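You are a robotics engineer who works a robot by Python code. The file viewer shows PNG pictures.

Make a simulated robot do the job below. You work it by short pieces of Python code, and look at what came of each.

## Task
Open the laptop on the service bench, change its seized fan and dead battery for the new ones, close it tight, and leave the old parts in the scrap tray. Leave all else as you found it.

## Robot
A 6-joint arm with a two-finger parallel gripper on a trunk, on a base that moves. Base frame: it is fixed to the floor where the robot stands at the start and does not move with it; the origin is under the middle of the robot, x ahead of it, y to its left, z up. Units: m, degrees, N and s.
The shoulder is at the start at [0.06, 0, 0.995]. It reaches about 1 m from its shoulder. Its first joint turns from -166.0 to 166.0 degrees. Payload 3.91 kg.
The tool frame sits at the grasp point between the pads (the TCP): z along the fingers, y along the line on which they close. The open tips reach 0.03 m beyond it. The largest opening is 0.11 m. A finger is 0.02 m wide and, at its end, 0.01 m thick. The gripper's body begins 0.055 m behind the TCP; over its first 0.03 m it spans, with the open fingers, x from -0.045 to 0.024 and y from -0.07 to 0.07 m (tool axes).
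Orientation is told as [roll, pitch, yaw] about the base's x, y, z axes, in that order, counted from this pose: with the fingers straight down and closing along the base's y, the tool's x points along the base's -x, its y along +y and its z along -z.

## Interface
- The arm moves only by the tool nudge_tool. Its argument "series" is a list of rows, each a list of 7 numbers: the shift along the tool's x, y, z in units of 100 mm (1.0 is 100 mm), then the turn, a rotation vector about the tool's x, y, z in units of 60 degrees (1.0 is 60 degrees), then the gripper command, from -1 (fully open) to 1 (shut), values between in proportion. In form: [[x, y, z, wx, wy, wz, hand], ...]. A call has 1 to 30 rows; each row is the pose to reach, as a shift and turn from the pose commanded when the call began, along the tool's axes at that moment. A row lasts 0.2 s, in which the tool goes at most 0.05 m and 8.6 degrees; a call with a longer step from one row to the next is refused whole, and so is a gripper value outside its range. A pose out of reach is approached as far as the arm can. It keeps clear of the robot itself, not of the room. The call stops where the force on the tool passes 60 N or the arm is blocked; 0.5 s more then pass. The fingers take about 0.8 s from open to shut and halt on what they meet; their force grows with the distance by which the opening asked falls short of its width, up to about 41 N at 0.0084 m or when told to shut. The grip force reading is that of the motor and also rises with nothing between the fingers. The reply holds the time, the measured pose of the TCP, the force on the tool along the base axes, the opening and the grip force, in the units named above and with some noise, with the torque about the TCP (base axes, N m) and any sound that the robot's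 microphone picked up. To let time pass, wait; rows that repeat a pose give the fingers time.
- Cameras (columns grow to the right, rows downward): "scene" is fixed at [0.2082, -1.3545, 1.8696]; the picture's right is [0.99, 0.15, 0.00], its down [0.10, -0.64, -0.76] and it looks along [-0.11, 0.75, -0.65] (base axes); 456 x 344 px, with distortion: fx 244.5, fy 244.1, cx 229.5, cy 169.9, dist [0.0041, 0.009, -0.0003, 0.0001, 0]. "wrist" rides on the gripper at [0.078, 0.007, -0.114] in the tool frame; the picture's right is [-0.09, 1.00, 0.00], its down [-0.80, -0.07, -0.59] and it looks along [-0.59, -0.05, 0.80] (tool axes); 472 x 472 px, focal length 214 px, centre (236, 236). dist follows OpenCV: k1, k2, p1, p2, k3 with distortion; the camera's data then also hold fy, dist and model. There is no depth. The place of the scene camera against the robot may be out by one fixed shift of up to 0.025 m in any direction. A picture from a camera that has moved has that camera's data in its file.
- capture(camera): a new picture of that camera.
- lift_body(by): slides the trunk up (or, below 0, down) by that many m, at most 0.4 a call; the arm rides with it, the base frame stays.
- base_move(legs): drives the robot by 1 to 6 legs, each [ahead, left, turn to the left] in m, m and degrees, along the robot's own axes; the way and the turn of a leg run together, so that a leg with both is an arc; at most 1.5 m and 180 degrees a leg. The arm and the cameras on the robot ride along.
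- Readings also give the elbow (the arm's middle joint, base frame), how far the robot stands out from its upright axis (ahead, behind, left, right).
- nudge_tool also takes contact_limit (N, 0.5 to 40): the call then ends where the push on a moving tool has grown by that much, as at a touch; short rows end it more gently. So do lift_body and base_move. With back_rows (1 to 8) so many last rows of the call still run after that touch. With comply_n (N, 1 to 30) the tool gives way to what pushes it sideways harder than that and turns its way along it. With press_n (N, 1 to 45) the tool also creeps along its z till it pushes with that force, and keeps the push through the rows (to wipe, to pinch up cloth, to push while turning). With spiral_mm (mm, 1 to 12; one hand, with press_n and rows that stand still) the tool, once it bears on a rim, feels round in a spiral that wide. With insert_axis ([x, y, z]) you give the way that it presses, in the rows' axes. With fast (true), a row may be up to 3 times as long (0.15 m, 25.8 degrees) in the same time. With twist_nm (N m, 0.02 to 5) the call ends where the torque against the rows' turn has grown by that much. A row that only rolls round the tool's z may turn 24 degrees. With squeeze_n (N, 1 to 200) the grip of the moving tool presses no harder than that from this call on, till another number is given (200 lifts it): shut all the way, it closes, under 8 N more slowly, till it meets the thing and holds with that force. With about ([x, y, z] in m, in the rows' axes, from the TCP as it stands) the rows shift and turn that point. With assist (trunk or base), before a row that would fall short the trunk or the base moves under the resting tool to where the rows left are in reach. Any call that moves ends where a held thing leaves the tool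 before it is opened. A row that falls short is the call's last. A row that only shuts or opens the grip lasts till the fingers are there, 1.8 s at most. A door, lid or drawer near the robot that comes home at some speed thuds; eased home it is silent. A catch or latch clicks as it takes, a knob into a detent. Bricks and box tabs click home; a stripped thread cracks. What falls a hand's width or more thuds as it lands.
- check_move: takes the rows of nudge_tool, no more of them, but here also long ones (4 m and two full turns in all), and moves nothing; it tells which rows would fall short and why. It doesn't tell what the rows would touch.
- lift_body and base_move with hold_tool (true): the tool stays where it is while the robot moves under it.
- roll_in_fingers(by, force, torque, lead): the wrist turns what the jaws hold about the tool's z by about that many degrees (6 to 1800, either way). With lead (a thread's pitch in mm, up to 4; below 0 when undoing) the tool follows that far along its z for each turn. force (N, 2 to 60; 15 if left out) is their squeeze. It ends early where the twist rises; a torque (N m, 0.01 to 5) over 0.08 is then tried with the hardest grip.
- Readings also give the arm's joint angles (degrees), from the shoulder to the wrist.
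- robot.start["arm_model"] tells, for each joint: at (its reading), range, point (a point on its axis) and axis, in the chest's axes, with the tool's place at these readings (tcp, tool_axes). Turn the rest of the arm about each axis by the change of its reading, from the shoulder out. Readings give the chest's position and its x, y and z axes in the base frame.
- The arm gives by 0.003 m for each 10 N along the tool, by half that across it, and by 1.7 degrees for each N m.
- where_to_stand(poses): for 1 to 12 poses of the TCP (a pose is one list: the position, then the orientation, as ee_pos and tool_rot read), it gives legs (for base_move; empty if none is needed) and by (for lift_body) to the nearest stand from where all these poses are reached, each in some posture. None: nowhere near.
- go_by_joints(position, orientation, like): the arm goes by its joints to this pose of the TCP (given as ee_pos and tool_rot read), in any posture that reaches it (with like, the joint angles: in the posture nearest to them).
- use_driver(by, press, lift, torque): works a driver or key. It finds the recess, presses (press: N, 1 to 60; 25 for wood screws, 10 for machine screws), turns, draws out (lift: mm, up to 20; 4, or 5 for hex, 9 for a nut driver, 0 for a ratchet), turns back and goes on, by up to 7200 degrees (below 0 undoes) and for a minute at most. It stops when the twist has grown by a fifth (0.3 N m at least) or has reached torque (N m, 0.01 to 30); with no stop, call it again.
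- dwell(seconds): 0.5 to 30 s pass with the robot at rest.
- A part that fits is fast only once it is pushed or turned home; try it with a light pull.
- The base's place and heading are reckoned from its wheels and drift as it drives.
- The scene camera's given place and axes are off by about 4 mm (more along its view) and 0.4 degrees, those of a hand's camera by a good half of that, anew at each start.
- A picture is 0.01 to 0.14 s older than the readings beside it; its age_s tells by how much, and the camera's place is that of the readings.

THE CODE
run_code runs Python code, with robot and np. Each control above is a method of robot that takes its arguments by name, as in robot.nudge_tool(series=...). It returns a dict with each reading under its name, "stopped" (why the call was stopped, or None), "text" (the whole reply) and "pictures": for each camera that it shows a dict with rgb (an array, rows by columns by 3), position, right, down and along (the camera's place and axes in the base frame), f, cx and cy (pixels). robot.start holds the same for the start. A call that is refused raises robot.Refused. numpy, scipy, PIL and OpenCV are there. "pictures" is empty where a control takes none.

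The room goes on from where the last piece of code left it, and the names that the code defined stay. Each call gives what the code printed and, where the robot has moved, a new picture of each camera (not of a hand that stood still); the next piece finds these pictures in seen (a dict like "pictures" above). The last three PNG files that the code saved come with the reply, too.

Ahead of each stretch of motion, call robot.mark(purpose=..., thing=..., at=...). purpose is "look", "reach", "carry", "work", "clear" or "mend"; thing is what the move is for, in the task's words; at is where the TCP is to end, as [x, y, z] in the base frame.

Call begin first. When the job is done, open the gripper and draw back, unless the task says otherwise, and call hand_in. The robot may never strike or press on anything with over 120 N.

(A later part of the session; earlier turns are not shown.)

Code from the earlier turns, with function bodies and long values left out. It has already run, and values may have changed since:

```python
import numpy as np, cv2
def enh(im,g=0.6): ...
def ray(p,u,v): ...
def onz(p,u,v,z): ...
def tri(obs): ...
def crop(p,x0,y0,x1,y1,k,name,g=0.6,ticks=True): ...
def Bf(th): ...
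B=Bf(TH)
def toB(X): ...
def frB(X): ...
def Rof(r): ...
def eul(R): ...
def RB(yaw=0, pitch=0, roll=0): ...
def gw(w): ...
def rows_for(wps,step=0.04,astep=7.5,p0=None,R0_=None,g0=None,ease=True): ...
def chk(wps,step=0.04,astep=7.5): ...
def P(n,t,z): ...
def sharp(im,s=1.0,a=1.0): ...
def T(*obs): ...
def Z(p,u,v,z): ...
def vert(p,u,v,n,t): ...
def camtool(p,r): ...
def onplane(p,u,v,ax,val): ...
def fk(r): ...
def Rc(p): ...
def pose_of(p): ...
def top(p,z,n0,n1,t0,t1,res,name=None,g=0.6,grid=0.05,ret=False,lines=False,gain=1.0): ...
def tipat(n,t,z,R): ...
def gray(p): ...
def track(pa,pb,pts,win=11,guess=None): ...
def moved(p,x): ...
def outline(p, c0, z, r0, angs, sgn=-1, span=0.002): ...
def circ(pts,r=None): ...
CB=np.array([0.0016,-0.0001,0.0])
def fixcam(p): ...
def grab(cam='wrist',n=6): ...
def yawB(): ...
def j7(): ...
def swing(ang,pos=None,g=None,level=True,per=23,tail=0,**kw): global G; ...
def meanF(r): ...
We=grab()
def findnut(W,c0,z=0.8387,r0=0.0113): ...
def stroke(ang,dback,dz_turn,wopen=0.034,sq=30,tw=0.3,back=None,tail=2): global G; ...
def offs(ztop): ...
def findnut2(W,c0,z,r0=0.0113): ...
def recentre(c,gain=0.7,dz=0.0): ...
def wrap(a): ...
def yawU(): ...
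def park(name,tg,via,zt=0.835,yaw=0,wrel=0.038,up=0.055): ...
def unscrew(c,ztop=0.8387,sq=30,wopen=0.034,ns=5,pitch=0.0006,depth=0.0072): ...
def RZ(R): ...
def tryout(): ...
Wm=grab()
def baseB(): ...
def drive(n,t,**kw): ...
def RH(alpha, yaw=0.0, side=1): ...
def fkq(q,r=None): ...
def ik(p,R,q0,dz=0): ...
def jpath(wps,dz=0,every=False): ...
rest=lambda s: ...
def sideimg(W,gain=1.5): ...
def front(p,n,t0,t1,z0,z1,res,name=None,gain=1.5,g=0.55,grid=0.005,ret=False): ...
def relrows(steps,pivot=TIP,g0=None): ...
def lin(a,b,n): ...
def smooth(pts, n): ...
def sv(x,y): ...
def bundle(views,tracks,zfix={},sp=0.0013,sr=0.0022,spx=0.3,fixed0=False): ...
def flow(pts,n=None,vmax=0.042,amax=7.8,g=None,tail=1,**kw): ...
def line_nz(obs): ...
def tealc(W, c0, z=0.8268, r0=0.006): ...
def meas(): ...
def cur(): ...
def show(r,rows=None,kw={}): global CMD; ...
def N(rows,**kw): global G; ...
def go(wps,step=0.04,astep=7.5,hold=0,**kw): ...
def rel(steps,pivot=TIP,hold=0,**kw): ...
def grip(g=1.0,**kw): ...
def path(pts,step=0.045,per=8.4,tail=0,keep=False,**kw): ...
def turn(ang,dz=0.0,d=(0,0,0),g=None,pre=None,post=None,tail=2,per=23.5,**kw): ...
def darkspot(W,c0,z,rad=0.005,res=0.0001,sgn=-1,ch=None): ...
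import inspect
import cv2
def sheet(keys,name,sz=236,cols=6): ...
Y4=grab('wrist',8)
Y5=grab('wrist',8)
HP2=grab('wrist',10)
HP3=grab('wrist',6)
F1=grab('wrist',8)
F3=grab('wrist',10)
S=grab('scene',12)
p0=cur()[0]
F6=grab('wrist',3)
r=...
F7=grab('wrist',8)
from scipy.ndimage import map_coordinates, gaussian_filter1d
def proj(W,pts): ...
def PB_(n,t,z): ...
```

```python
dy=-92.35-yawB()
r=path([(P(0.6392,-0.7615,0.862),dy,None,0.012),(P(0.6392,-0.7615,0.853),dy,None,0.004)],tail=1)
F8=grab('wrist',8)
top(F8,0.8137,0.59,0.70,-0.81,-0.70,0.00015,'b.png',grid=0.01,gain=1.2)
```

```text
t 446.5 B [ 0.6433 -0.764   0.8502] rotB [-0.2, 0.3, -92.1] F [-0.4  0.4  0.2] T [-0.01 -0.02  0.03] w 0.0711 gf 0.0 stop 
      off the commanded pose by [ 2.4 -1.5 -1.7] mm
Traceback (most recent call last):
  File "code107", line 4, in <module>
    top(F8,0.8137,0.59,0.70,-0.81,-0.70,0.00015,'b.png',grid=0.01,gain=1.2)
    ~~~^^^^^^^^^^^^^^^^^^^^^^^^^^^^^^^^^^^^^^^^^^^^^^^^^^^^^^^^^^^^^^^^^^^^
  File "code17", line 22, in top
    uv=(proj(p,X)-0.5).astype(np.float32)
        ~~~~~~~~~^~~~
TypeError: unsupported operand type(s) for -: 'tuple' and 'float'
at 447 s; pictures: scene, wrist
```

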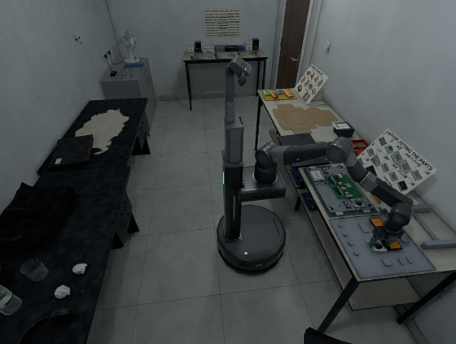

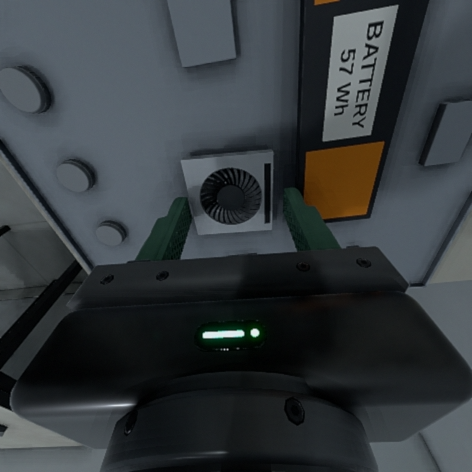

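```python
import linecache,re
srcs={k:''.join(v[2]) for k,v in linecache.cache.items() if k.startswith('code') and len(v)>=3}
for k,s in srcs.items():
    if 'def proj(' in s: print(k)
import ast
def restore(name,key):
    s=srcs[key]; 
    for nd in ast.parse(s).body:
        if isinstance(nd,ast.FunctionDef) and nd.name==name:
            seg=ast.get_source_segment(s,nd); print(seg); exec(seg,globals())
ks=sorted([k for k,s in srcs.items() if 'def proj(' in s],key=lambda k:int(k[4:]))
restore('proj',ks[-2])
top(F8,0.8137,0.59,0.70,-0.81,-0.70,0.00015,'b.png',grid=0.01,gain=1.2)
print(toB(meas()[0]),toB(cur()[0]))
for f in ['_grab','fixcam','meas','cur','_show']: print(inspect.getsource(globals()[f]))
```

```text
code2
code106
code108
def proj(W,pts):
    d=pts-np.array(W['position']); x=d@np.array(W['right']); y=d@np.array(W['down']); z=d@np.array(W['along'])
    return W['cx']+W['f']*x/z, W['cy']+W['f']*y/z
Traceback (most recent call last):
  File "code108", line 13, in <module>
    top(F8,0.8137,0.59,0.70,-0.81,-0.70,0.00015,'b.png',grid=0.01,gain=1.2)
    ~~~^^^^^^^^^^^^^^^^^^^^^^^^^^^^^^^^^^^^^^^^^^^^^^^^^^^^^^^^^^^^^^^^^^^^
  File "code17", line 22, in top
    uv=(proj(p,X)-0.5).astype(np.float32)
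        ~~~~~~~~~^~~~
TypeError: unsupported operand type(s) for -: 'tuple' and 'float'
at 447 s; pictures: none, as the robot has not moved
```

```python
restore('proj','code2')
top(F8,0.8137,0.59,0.70,-0.81,-0.70,0.00015,'b.png',grid=0.01,gain=1.2)
print(toB(meas()[0]),toB(cur()[0]))
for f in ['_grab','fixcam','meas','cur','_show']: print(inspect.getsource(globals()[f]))
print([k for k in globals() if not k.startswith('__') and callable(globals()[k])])
```

```text
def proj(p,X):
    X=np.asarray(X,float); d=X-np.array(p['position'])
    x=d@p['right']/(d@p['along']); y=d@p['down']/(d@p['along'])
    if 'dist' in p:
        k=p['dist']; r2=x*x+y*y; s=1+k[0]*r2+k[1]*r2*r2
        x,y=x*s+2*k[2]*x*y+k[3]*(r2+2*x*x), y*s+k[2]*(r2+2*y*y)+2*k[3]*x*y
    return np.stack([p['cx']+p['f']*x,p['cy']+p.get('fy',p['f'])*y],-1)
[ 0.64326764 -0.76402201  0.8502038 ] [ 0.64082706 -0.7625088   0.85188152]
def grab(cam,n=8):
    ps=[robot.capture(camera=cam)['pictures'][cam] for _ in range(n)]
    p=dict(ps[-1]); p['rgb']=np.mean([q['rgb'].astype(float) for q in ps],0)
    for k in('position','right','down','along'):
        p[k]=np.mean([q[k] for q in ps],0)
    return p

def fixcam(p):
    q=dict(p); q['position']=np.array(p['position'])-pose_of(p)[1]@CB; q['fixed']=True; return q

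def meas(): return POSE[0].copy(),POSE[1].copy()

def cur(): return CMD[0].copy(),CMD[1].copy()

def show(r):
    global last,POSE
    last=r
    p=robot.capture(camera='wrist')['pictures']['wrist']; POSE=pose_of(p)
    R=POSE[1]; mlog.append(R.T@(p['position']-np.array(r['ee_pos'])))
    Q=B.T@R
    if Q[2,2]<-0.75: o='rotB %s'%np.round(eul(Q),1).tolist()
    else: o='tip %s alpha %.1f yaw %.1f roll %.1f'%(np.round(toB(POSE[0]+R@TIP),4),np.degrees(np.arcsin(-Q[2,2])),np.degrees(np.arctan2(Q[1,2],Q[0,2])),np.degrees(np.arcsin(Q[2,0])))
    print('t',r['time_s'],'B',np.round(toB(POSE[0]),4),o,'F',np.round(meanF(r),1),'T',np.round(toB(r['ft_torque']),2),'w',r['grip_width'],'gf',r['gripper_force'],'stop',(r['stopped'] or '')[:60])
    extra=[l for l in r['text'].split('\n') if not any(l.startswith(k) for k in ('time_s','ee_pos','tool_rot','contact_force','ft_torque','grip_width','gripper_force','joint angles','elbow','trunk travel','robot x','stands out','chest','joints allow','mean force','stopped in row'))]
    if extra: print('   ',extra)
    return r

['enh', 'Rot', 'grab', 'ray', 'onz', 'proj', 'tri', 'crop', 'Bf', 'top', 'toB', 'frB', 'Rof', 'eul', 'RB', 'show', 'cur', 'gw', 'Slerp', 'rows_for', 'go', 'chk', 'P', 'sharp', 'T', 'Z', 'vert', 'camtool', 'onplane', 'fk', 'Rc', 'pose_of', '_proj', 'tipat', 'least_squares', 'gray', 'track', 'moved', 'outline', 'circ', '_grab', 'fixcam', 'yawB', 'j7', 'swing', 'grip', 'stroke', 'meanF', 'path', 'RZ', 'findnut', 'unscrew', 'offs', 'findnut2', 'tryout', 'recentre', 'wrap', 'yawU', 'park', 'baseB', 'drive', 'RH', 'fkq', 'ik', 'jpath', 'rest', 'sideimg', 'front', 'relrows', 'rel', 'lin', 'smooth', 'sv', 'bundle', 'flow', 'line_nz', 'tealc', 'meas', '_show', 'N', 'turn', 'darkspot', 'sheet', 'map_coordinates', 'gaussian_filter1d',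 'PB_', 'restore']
at 447 s; pictures: b.png
```

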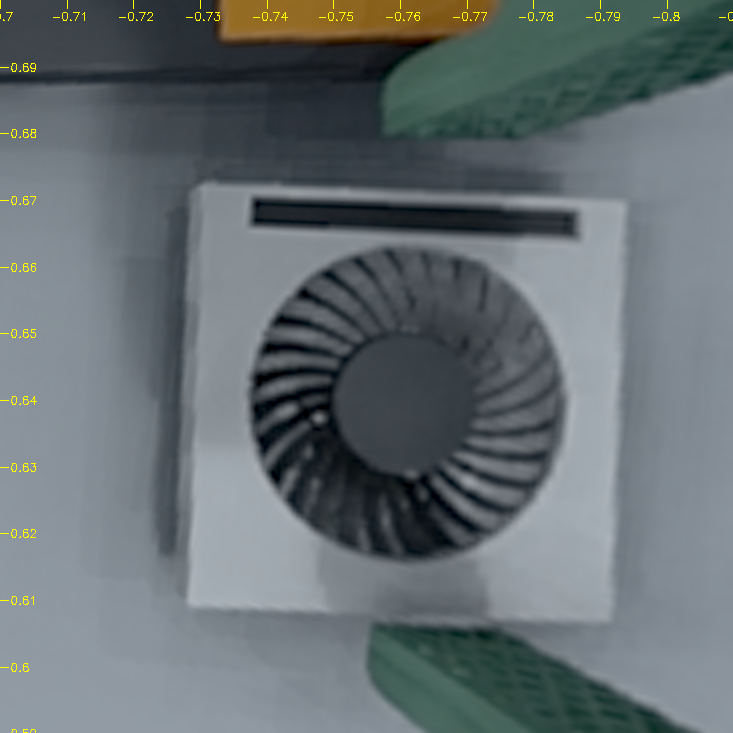

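```python
def tcp(W): # averaged TCP of a picture, bench frame
    q=dict(W); 
    if W.get('fixed'): q['position']=np.array(W['position'])+pose_of(W)[1]@CB
    p,R=pose_of(q); return toB(p),np.round(eul(B.T@R),2)
print(tcp(F8),tcp(F3))
def mv(steps,**kw):
    """steps: (dn,dt,dz,dyaw,grip,step), cumulative from the commanded pose"""
    p0=cur()[0]
    return path([(p0+frB(np.array(s[:3])) if False else p0+B@np.array(s[:3]),s[3],s[4],s[5]) for s in steps],**kw)
d=np.array([0.6396,-0.7631,0.842])-tcp(F8)[0]; print(d)
r=mv([(d[0],d[1],-0.002,-0.2,None,0.002),(d[0],d[1],d[2],-0.2,None,0.0025)],contact_limit=3)
print(r['stopped'])
F9=grab('wrist',8); print(tcp(F9))
r=grip(1.0,squeeze_n=25)
F10=grab('wrist',10); print(tcp(F10))
crop(F3,165,135,305,255,6,'a.png'); crop(F10,165,135,305,255,6,'b.png')
```

```text
(array([ 0.64326764, -0.76402201,  0.8502038 ]), array([ -0.18,   0.31, -92.11])) (array([ 0.68096345, -0.19793176,  0.84440765]), array([-8.000e-02, -5.100e-01, -8.935e+01]))
[-0.00366764  0.00092201 -0.0082038 ]
t 448.2 B [ 0.6382 -0.7624  0.8423] rotB [-0.2, -0.2, -92.7] F [-0.1 -0.2 -0.6] T [-0.02 -0.02  0.03] w 0.0711 gf 0.0 stop 
None
(array([ 0.63815407, -0.76238165,  0.84230156]), array([ -0.2 ,  -0.2 , -92.74]))
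t 449.2 B [ 0.6379 -0.7623  0.8431] rotB [0.2, -0.1, -92.7] F [-0.1 -0.2  0.1] T [-0.01 -0.05  0.05] w 0.063 gf 23.8 stop 
(array([ 0.63793967, -0.76234917,  0.84313245]), array([  0.25,  -0.12, -92.69]))
at 449 s; pictures: scene, wrist, a.png, b.png
```

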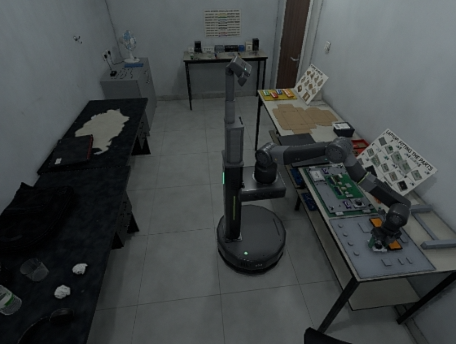

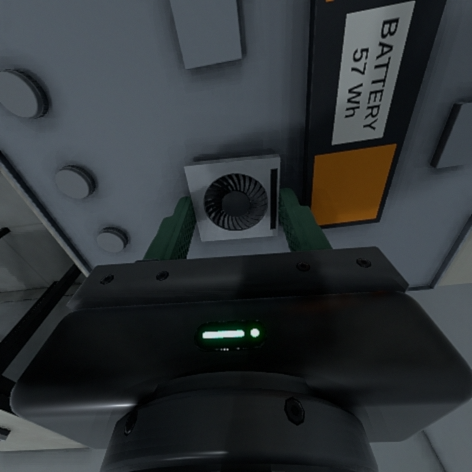

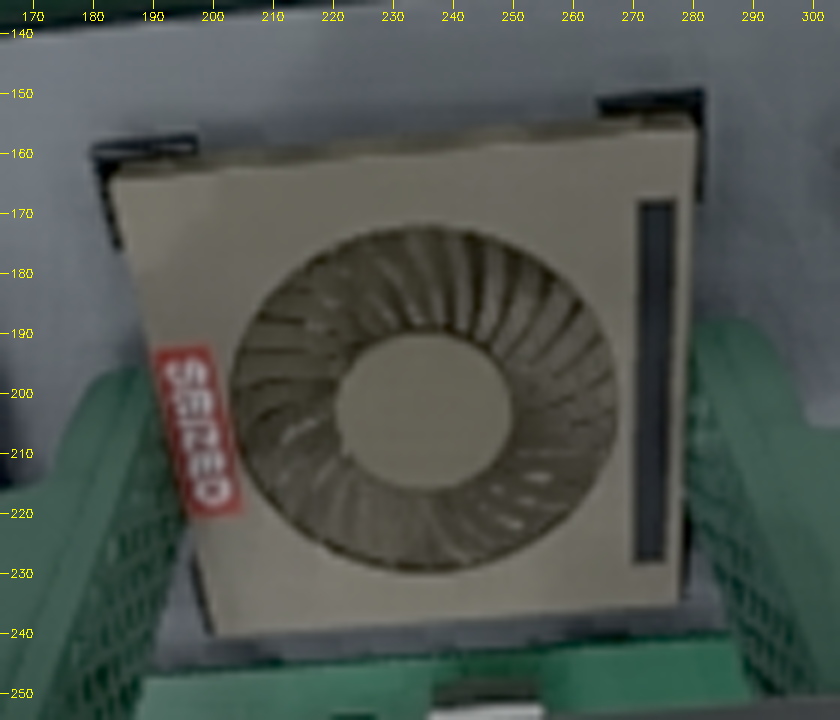

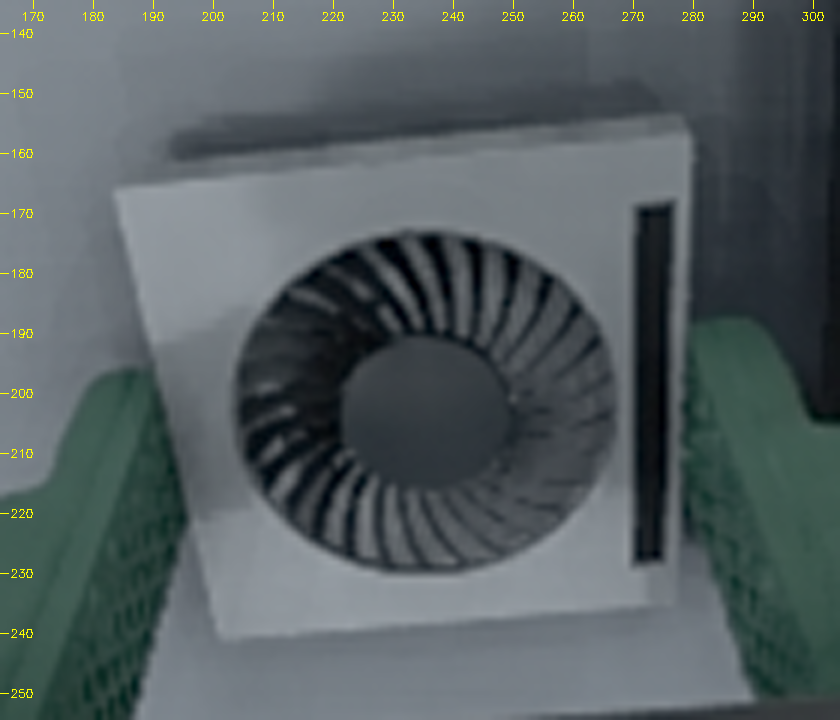

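```python
robot.mark(purpose='carry',thing='new fan',at=list(P(0.681,-0.198,0.845)))
p=toB(cur()[0])
r=flow([((p[0],p[1]+0.002,0.866),-92.7),((0.645,-0.70,0.898),-92),((0.67,-0.42,0.905),-90.5),((0.681,-0.225,0.888),-89.3),((0.681,-0.198,0.866),-89.3)],tail=0)
r=path([(P(0.681,-0.198,0.853),0,None,0.004)],tail=1)
F11=grab('wrist',10); print(tcp(F11))

def rect(W,z,c,h,res=0.00015):
    k=int(h/res); a=np.arange(-k,k+1)*res
    T_,N_=np.meshgrid(c[1]-a,c[0]-a)
    X=np.stack([N_,T_,np.full_like(N_,z)],-1)@B.T
    uv=(proj(W,X)-0.5).astype(np.float32)
    return cv2.remap(np.asarray(W['rgb'],np.float32),uv[...,0],uv[...,1],cv2.INTER_CUBIC)
def hp(im,res):
    g=np.log(np.clip(im,0,None)+12); return (cv2.GaussianBlur(g,(0,0),0.0003/res)-cv2.GaussianBlur(g,(0,0),0.002/res)).astype(np.float32)
def match(Wr,Wc,c,z,h=0.006,s=0.005,res=0.00015,c2=None):
    c2=c if c2 is None else c2
    m=int(0.004/res)
    a=hp(rect(Wr,z,c,h+0.004,res),res)[m:-m,m:-m]; b=hp(rect(Wc,z,c2,h+s+0.004,res),res)[m:-m,m:-m]
    R=cv2.matchTemplate(b,a,cv2.TM_CCOEFF_NORMED); i,j=np.unravel_index(R.argmax(),R.shape); q=R.max()
    di=dj=0
    if 0<i<R.shape[0]-1: di=0.5*(R[i-1,j]-R[i+1,j])/(R[i-1,j]-2*q+R[i+1,j])
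    if 0<j<R.shape[1]-1: dj=0.5*(R[i,j-1]-R[i,j+1])/(R[i,j-1]-2*q+R[i,j+1])
    return np.array([c2[0]-(i+di-(R.shape[0]-1)/2)*res,c2[1]-(j+dj-(R.shape[1]-1)/2)*res]),float(q)
def tipB(W,off=(0,0,0.03)):
    q=dict(W); q['position']=np.array(W['position'])+pose_of(W)[1]@CB
    p,R=pose_of(q); return toB(p+R@np.array(off))
def align(Wr,Wc,feats,at=None,qmin=0.6,verbose=True,shift=(0,0),**kw):
    A=[];Bq=[]
    for f in feats:
        c=np.array(f[:2]); m,q=match(Wr,Wc,c,f[2],h=f[3] if len(f)>3 else 0.006,c2=c+np.array(shift),**kw)
        if verbose: print('  ',f,np.round((m-c)*1000,2),round(q,2))
        if q>qmin: A.append(c);Bq.append(m)
    A=np.array(A);Bq=np.array(Bq); a=A[:,0]+1j*A[:,1]; b=Bq[:,0]+1j*Bq[:,1]
    k=np.vdot(a-a.mean(),b-b.mean())/np.vdot(a-a.mean(),a-a.mean()); f=lambda x:k*(x-a.mean())+b.mean()
    tr=tipB(Wr) if at is None else at; x=f(tr[0]+1j*tr[1]); tc=tipB(Wc)
    dy=tcp(Wr)[1][2]+np.degrees(np.angle(k))-tcp(Wc)[1][2]
    print('scale %.4f rot %.2f rms %.2f mm; move by n %.2f t %.2f mm, yaw %.2f'%(abs(k),np.degrees(np.angle(k)),1000*np.sqrt(np.mean(abs(f(a)-b)**2)),1000*(x.real-tc[0]),1000*(x.imag-tc[1]),dy))
    return np.array([x.real-tc[0],x.imag-tc[1]]),dy,f
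fe=[(0.7035,-0.138,0.8125,0.005),(0.7315,-0.1665,0.812,0.005),(0.628,-0.165,0.814,0.005),(0.686,-0.147,0.812,0.005),(0.721,-0.147,0.812,0.005),(0.748,-0.149,0.8103,0.005),(0.616,-0.181,0.82,0.008),(0.735,-0.21,0.8103,0.001)][:-1]
d,dy,_=align(F3,F11,fe)
top(F11,0.8135,0.62,0.75,-0.26,-0.13,0.00015,'b.png',grid=0.01,gain=1.2)
crop(F11,165,135,305,255,6,'a.png')
```

```text
t 453.5 B [ 0.6805 -0.199   0.8654] rotB [-0.2, 0.2, -89.3] F [ 0.3  0.3 -0.4] T [-0.02 -0.05  0.01] w 0.063 gf 23.2 stop 
t 454.8 B [ 0.6795 -0.198   0.8554] rotB [-0.1, 0.1, -89.3] F [-0.1  0.  -0.3] T [ 0.04  0.02 -0.04] w 0.063 gf 23.6 stop 
      off the commanded pose by [-0.9  0.   1.5] mm
(array([ 0.67948979, -0.19798672,  0.85544292]), array([-1.10e-01,  5.00e-02, -8.93e+01]))
   (0.7035, -0.138, 0.8125, 0.005) [0.54 0.19] 0.87
   (0.7315, -0.1665, 0.812, 0.005) [0.65 0.18] 0.99
   (0.628, -0.165, 0.814, 0.005) [ 0.31 -0.02] 0.88
   (0.686, -0.147, 0.812, 0.005) [0.55 0.19] 0.97
   (0.721, -0.147, 0.812, 0.005) [0.61 0.14] 0.98
   (0.748, -0.149, 0.8103, 0.005) [0.62 0.27] 0.97
   (0.616, -0.181, 0.82, 0.008) [0.36 0.25] 0.99
scale 1.0023 rot 0.01 rms 0.10 mm; move by n 2.00 t -0.17 mm, yaw -0.04
at 455 s; pictures: scene, wrist, b.png, a.png
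```

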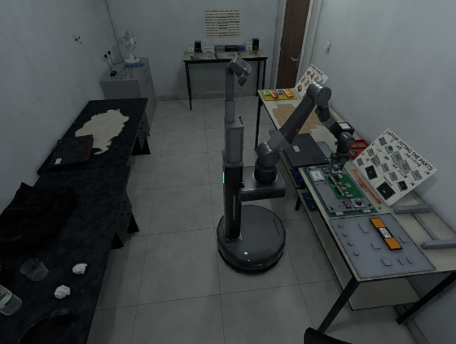

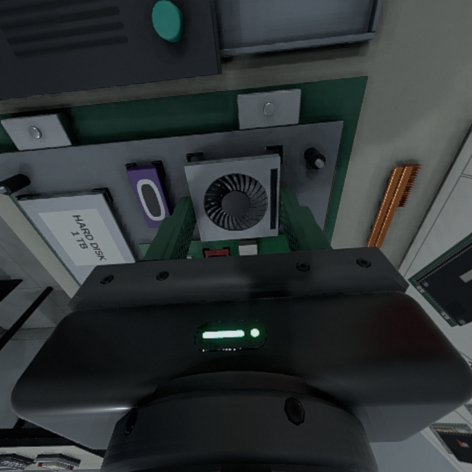

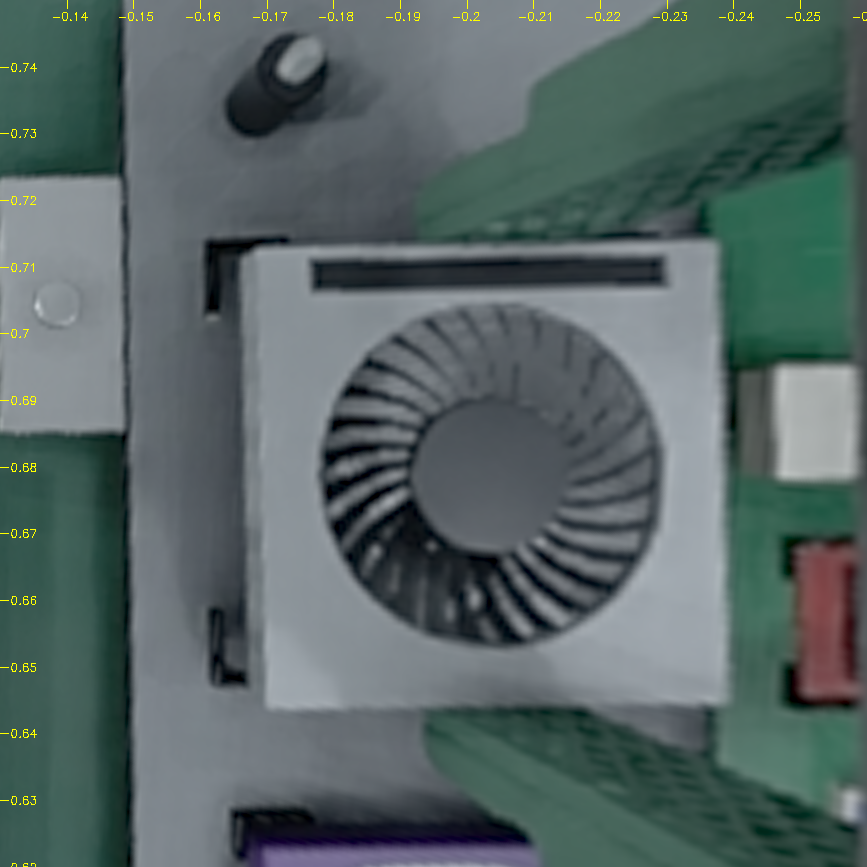

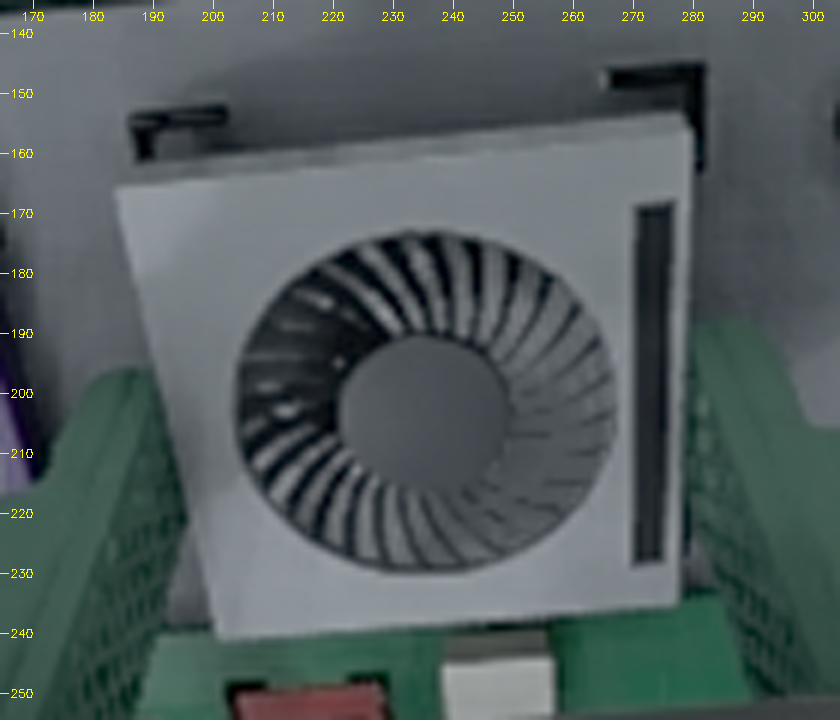

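```python
r=mv([(0.002,0.0004,-0.002,0,None,0.0015),(0.002,0.0004,-0.014,0,None,0.002)],contact_limit=4)
print(r['stopped'])
F12=grab('wrist',10); print(tcp(F12))
d,dy,_=align(F3,F12,fe)
crop(F12,165,135,305,255,6,'a.png')
```

```text
t 456.4 B [ 0.6822 -0.1968  0.8506] rotB [0.0, 0.2, -89.2] F [-0.4  0.2 -0.1] T [ 0.01 -0.    0.01] w 0.063 gf 23.7 stop stopped in row 6: the force on the tool changed by as much a
stopped in row 6: the force on the tool changed by as much as was asked; the commanded pose now lies on the row's line, as far along as the tool got
(array([ 0.6822156 , -0.19683022,  0.85064625]), array([ 1.000e-02,  1.900e-01, -8.918e+01]))
   (0.7035, -0.138, 0.8125, 0.005) [-0.36 -0.61] 0.82
   (0.7315, -0.1665, 0.812, 0.005) [ 0.01 -0.73] 0.99
   (0.628, -0.165, 0.814, 0.005) [-0.66 -0.91] 0.97
   (0.686, -0.147, 0.812, 0.005) [-0.29 -0.71] 0.98
   (0.721, -0.147, 0.812, 0.005) [ 0.02 -0.6 ] 0.99
   (0.748, -0.149, 0.8103, 0.005) [ 0.29 -0.53] 0.98
   (0.616, -0.181, 0.82, 0.008) [-0.71 -0.93] 0.99
scale 1.0071 rot 0.09 rms 0.10 mm; move by n -1.54 t -2.49 mm, yaw -0.08
at 456 s; pictures: scene, wrist, a.png
```

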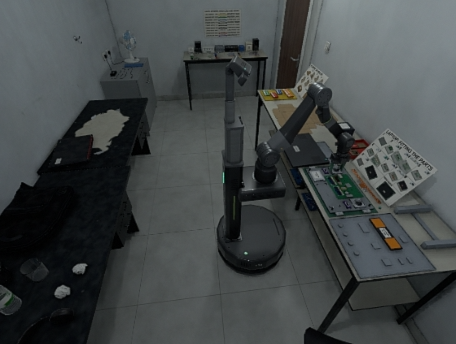

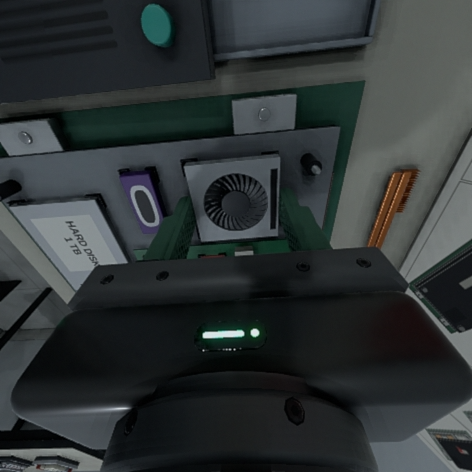

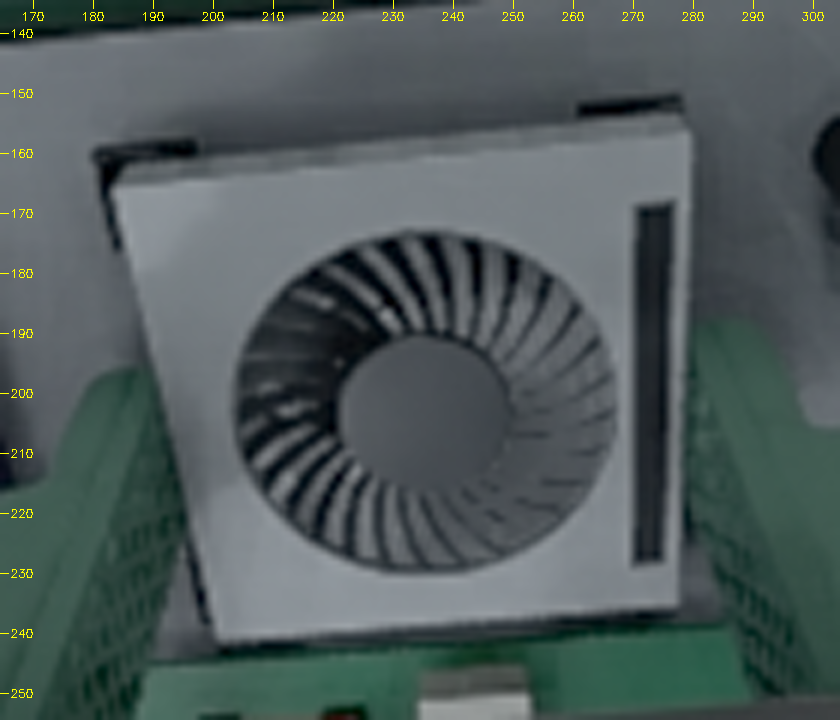

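```python
r=mv([(-0.0015,-0.0019,0.0005,0,None,0.0012)],tail=1)
F13=grab('wrist',10); print(tcp(F13))
d,dy,_=align(F3,F13,fe,verbose=False)
crop(F13,165,135,305,255,6,'a.png')
```

```text
t 457.9 B [ 0.6808 -0.1991  0.8495] rotB [-0.1, 0.2, -89.3] F [-0.3  0.1 -0.5] T [-0.02  0.02  0.04] w 0.063 gf 23.4 stop 
(array([ 0.68082383, -0.19905682,  0.84948126]), array([ -0.09,   0.17, -89.3 ]))
scale 0.9940 rot -0.01 rms 0.07 mm; move by n 1.60 t 0.91 mm, yaw -0.06
at 458 s; pictures: scene, wrist, a.png
```

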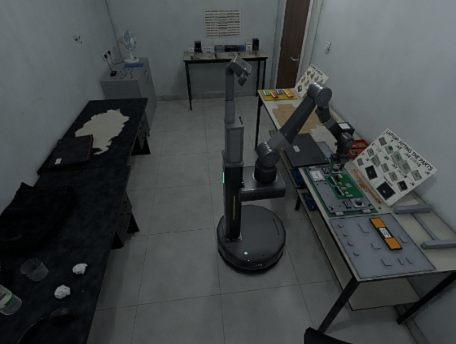

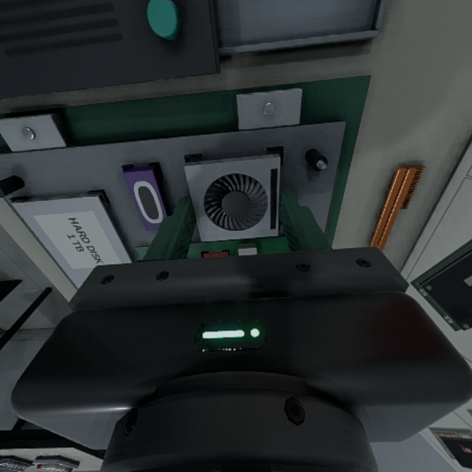

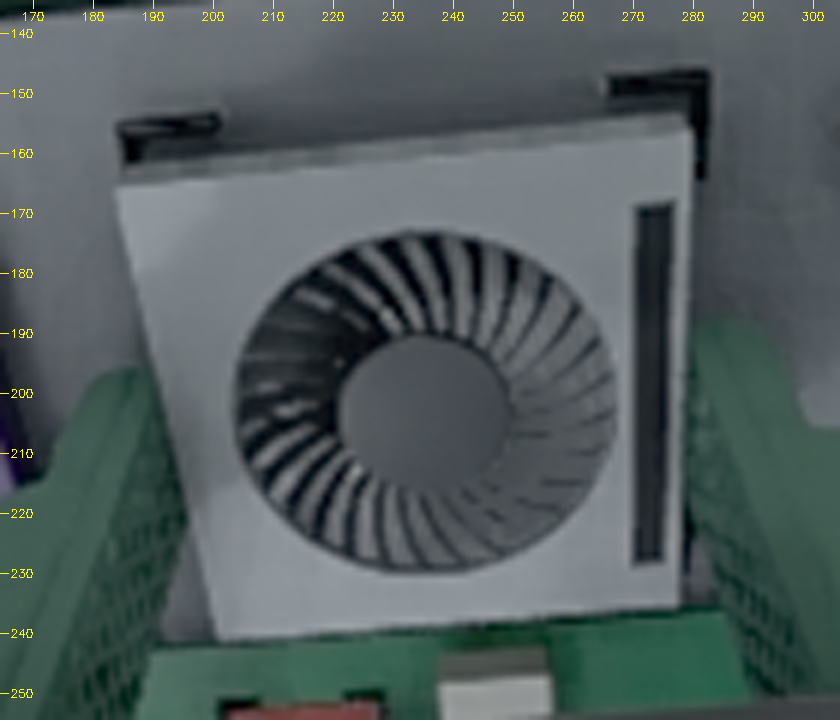

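```python
r=mv([(0.0010,0.0008,-0.0003,0,None,0.0015),(0.0010,0.0008,-0.008,0,None,0.0012)],contact_limit=4)
print(r['stopped'])
F14=grab('wrist',10); print(tcp(F14))
d,dy,_=align(F3,F14,fe,verbose=False)
crop(F14,165,135,305,255,6,'a.png')
```

```text
t 459.5 B [ 0.6808 -0.198   0.847 ] rotB [-0.2, -0.2, -89.3] F [-0.1 -0.9  0.5] T [-0.01  0.01 -0.03] w 0.063 gf 23.8 stop stopped in row 5: the force on the tool changed by as much a
stopped in row 5: the force on the tool changed by as much as was asked; the commanded pose now lies on the row's line, as far along as the tool got
(array([ 0.68080906, -0.19799016,  0.84696799]), array([ -0.24,  -0.25, -89.33]))
scale 0.9924 rot -0.02 rms 0.04 mm; move by n 0.84 t 0.13 mm, yaw -0.04
at 459 s; pictures: scene, wrist, a.png
```

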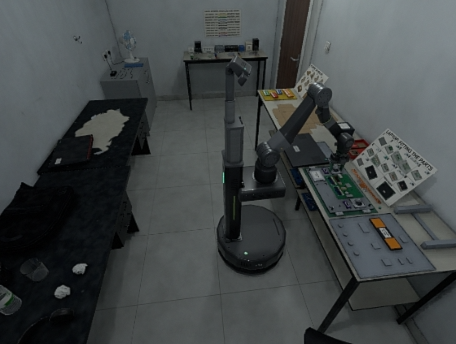

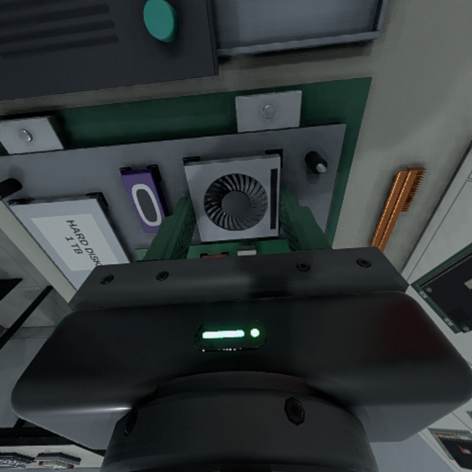

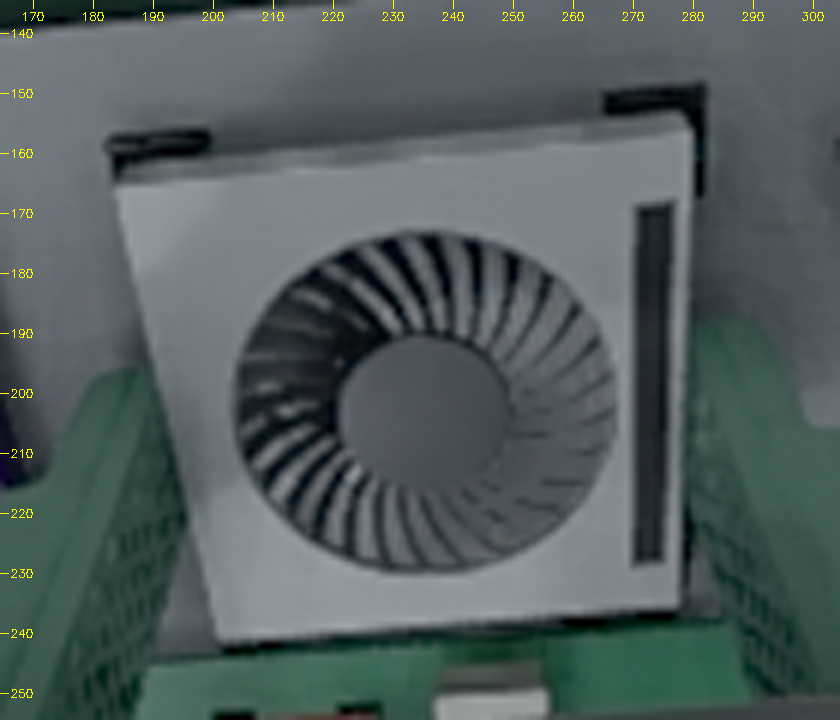

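```python
robot.mark(purpose='work',thing='new fan',at=list(P(0.6816,-0.1975,0.845)))
r=mv([(0.0009,0.0005,0,0,None,0.0003)],tail=4,press_n=5)
print(r['stopped'])
F15=grab('wrist',10); print(tcp(F15))
d,dy,_=align(F3,F15,fe,verbose=False)
crop(F15,165,135,305,255,6,'a.png')
```

```text
t 461.2 B [ 0.6816 -0.1988  0.8448] rotB [0.4, -0.0, -89.3] F [ 0.1 -0.3  3.8] T [-0.09 -0.02 -0.02] w 0.063 gf 24.1 stop 
None
(array([ 0.68161191, -0.19882092,  0.84477871]), array([ 4.40e-01, -2.00e-02, -8.93e+01]))
scale 0.9964 rot -0.02 rms 0.03 mm; move by n 0.15 t -0.26 mm, yaw -0.07
at 461 s; pictures: scene, wrist, a.png
```

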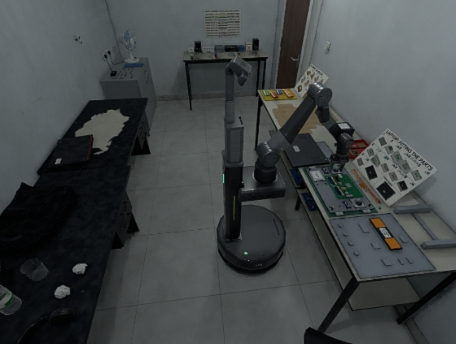

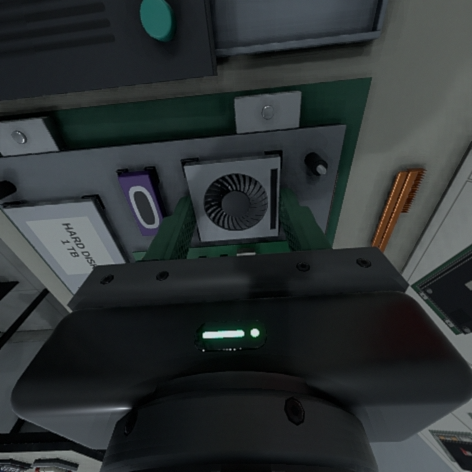

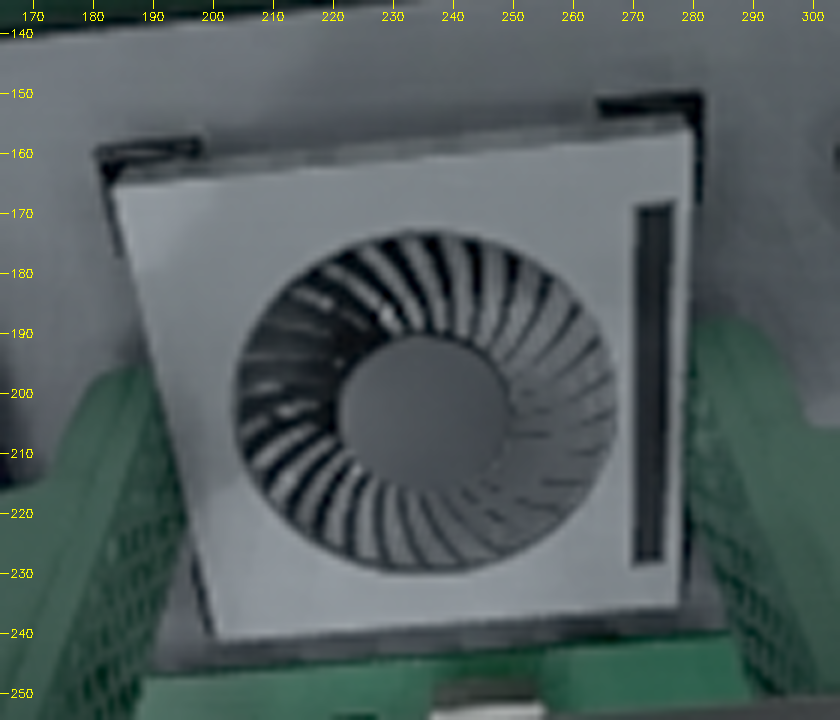

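```python
r=mv([(0,0,0,0,None,0.001)],tail=3,press_n=12)
F16=grab('wrist',6); print(tcp(F16)); align(F3,F16,fe,verbose=False)
robot.mark(purpose='clear',thing='new fan',at=list(P(0.681,-0.198,0.87)))
r=mv([(0,0,0.002,0,gw(0.074),0.01),(0,0,0.003,0,gw(0.074),0.01),(0,0,0.0035,0,gw(0.074),0.01),(0,0,0.025,0,gw(0.074),0.011)])
F17=grab('wrist',8)
top(F17,0.8165,0.62,0.75,-0.26,-0.13,0.0002,'a.png',grid=0.01,gain=1.2)
top(F1,0.8165,0.62,0.75,-0.26,-0.13,0.0002,'b.png',grid=0.01,gain=1.2)
```

```text
t 462.2 B [ 0.6818 -0.1988  0.8447] rotB [0.3, -0.0, -89.3] F [-1.4 -0.6 11.8] T [-0.04 -0.18 -0.03] w 0.063 gf 24.4 stop 
(array([ 0.68179185, -0.19875296,  0.84471565]), array([ 3.500e-01, -4.000e-02, -8.929e+01]))
scale 0.9959 rot -0.01 rms 0.04 mm; move by n 0.09 t -0.29 mm, yaw -0.07
t 463.6 B [ 0.6827 -0.1992  0.8664] rotB [-0.6, -0.0, -89.2] F [ 0.2 -0.2 -0.1] T [-0.02 -0.03  0.01] w 0.0741 gf 0.0 stop 
      off the commanded pose by [ 0.9 -0.5 -3.3] mm
at 464 s; pictures: scene, wrist, a.png, b.png
```

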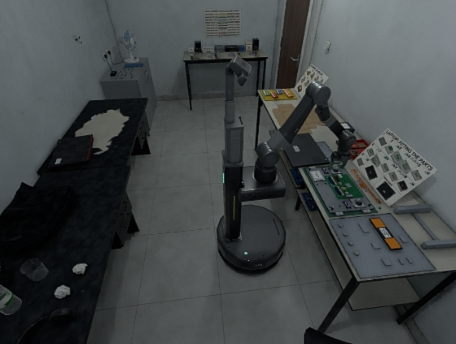

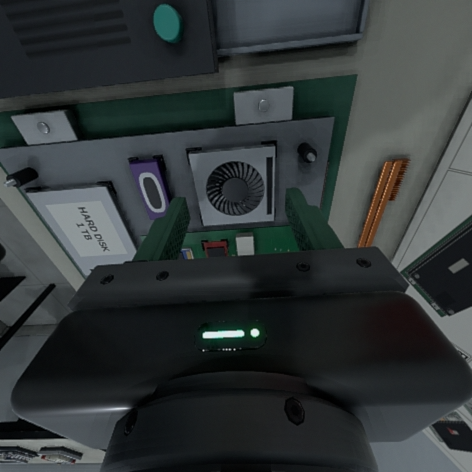

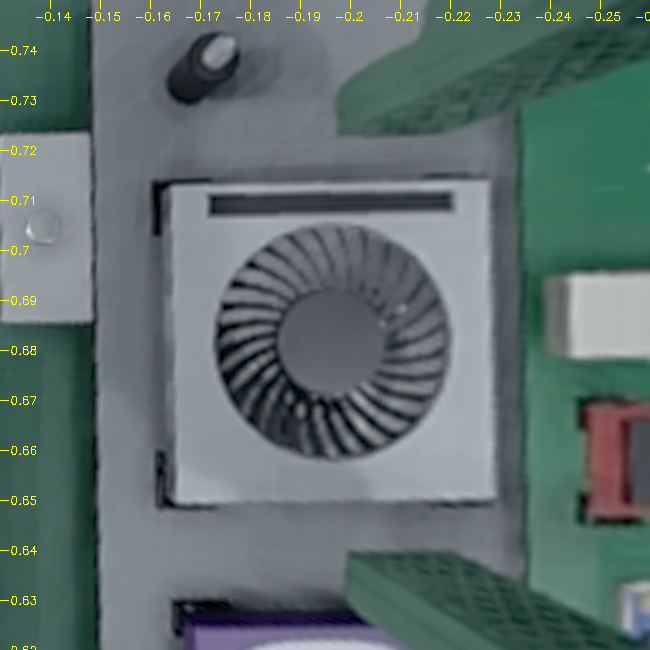

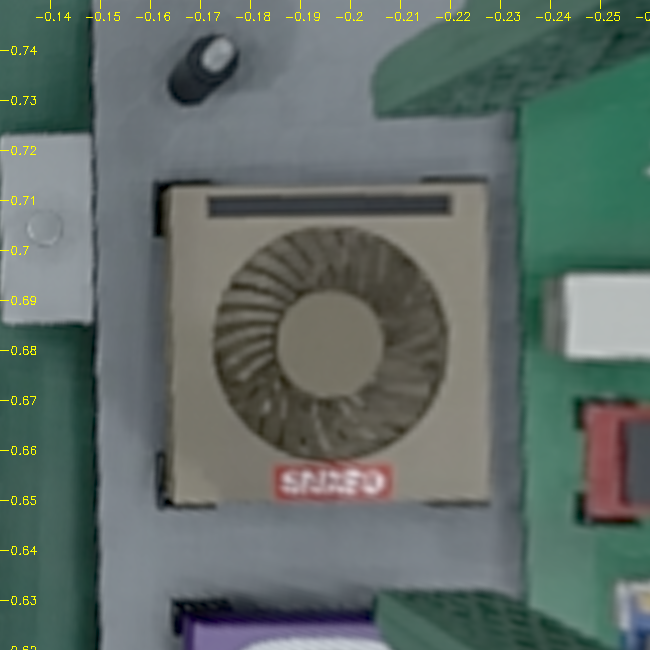

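```python
robot.mark(purpose='reach',thing='heat pipe',at=list(P(0.814,-0.341,0.835)))
r=flow([((0.70,-0.225,0.882),-89.2),((0.79,-0.32,0.88),-89.2),((0.814,-0.341,0.856),-89.2)],g=gw(0.026),tail=0)
r=path([(P(0.814,-0.341,0.845),0,None,0.004)],tail=1)
HP4=grab('wrist',10); print(tcp(HP4),tcp(HP2))
# features on the pipe, in the parked reference HP2 (top of pipes z=0.807)
top(HP2,0.8025,0.77,0.84,-0.40,-0.26,0.00015,'a.png',grid=0.01,gain=1.0)
top(HP4,0.8025,0.77,0.84,-0.40,-0.26,0.00015,'b.png',grid=0.01,gain=1.0)
```

```text
t 465.4 B [ 0.8143 -0.3416  0.8514] rotB [-0.7, 0.3, -89.2] F [ 0.5 -0.2  0.3] T [0.   0.04 0.  ] w 0.0327 gf 0.2 stop 
      off the commanded pose by [ 0.3 -0.6 -4.6] mm
t 466.4 B [ 0.8139 -0.3414  0.8387] rotB [-0.6, 0.2, -89.3] F [-0.3 -0.2  0.5] T [ 0.    0.01 -0.03] w 0.0265 gf 0.0 stop 
      off the commanded pose by [-0.1 -0.2 -3.8] mm
(array([ 0.81386235, -0.341376  ,  0.83872327]), array([ -0.65,   0.19, -89.27])) (array([ 0.81412036, -0.34090559,  0.83523643]), array([ 1.000e-02,  1.200e-01, -8.931e+01]))
at 466 s; pictures: scene, wrist, a.png, b.png
```

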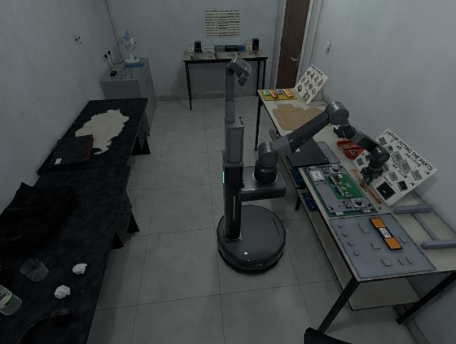

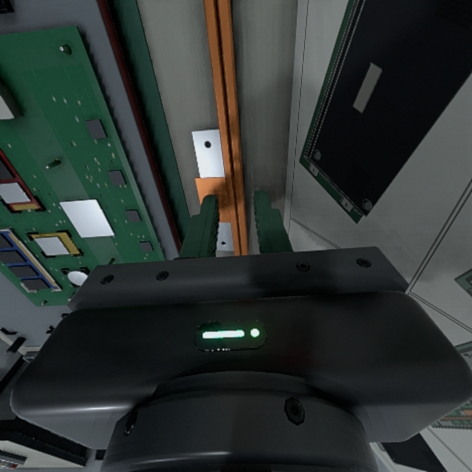

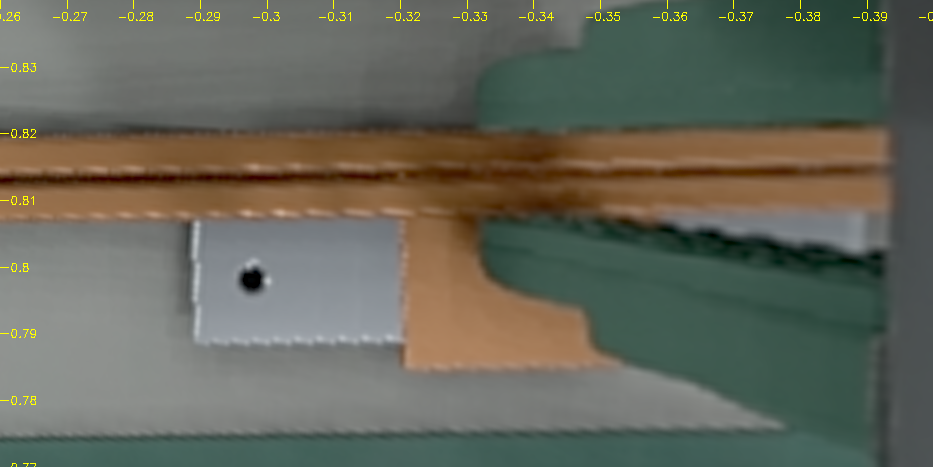

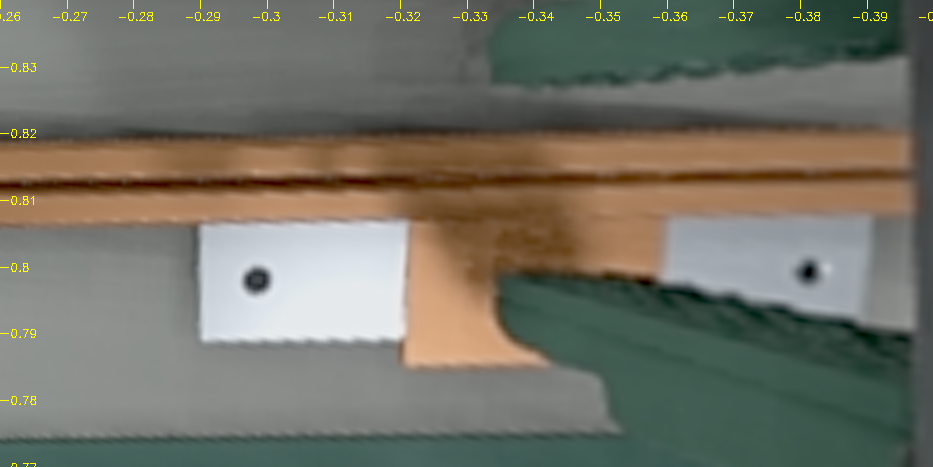

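```python
def samp(W,n,t,z):
    X=PB_(n,t,z); uv=proj(W,X)-0.5
    return np.stack([map_coordinates(np.asarray(W['rgb'],float)[...,c],[uv[...,1],uv[...,0]],order=3,mode='nearest') for c in range(3)],-1)
def edge_t(W,z,t0,n0,n1,s=0.0025,fn=None):
    ns=np.linspace(n0,n1,15); ts=t0+np.arange(-s,s,0.00005); T_,N_=np.meshgrid(ts,ns)
    im=samp(W,N_,T_,z); v=np.log(im+10); v=fn(v) if fn else v.mean(-1)
    g=np.abs(gaussian_filter1d(v,8,axis=1,order=1)); e=ts[g.argmax(1)]
    k=np.polyfit(ns-ns.mean(),e,1); return k[1],k[0],np.std(e-np.polyval(k,ns-ns.mean()))
col=lambda v:v[...,0]-v[...,2]
def tilt(W,z,ns,ts,verbose=True):
    c=toB(np.array(W['position'])); H=c[2]-z; xs=[];ys=[]
    for (t0,n0,n1,fn) in ts:
        t,sl,sd=edge_t(W,z,t0,n0,n1,fn=fn); xs.append((t-c[1])/H); ys.append(sl)
        if verbose: print('  t %.4f slope %.4f sd %.2f mm'%(t,sl,sd*1000))
    k=np.polyfit(xs,ys,1); print('tilt',np.degrees(np.arctan(k[0])).round(1),'yaw slope',np.degrees(k[1]).round(2))
tilt(HP4,0.8,None,[(-0.2905,0.790,0.805,None),(-0.3218,0.790,0.805,col),(-0.361,0.7995,0.8055,col),(-0.3925,0.794,0.806,None)])
tilt(HP3,0.8,None,[(-0.2905,0.790,0.805,None),(-0.3218,0.790,0.805,col),(-0.361,0.7995,0.8055,col),(-0.3925,0.794,0.806,None)])
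tilt(Y5,0.8165,None,[(-0.2905,0.692,0.707,None),(-0.3228,0.692,0.707,col),(-0.3625,0.702,0.708,col),(-0.3935,0.696,0.708,None)])
tilt(Y4,0.8165,None,[(-0.2912,0.692,0.707,None),(-0.3228,0.692,0.707,col),(-0.3625,0.699,0.708,col),(-0.3945,0.696,0.708,None)])
top(HP4,0.8,0.78,0.83,-0.40,-0.28,0.0001,'b.png',grid=0.01,gain=1.0)
top(Y5,0.8165,0.682,0.732,-0.40,-0.28,0.0001,'a.png',grid=0.01,gain=1.0)
```

```text
t -0.2903 slope 0.0118 sd 0.06 mm
  t -0.3220 slope -0.0185 sd 0.12 mm
  t -0.3607 slope -0.0721 sd 0.02 mm
  t -0.3922 slope -0.1454 sd 0.14 mm
tilt 13.0 yaw slope 3.43
  t -0.2904 slope 0.0227 sd 0.06 mm
  t -0.3224 slope -0.0318 sd 0.13 mm
  t -0.3613 slope -0.0137 sd 0.09 mm
  t -0.3930 slope -0.1044 sd 0.05 mm
tilt 9.7 yaw slope 2.76
  t -0.2905 slope 0.0240 sd 0.12 mm
  t -0.3228 slope -0.0232 sd 0.18 mm
  t -0.3613 slope -0.0071 sd 0.05 mm
  t -0.3934 slope -0.0129 sd 0.09 mm
tilt 2.2 yaw slope 0.87
  t -0.2907 slope 0.0172 sd 0.14 mm
  t -0.3233 slope -0.0120 sd 0.20 mm
  t -0.3623 slope 0.0078 sd 0.11 mm
  t -0.3949 slope -0.0098 sd 0.11 mm
tilt 1.6 yaw slope 0.78
at 466 s; pictures: b.png, a.png
```

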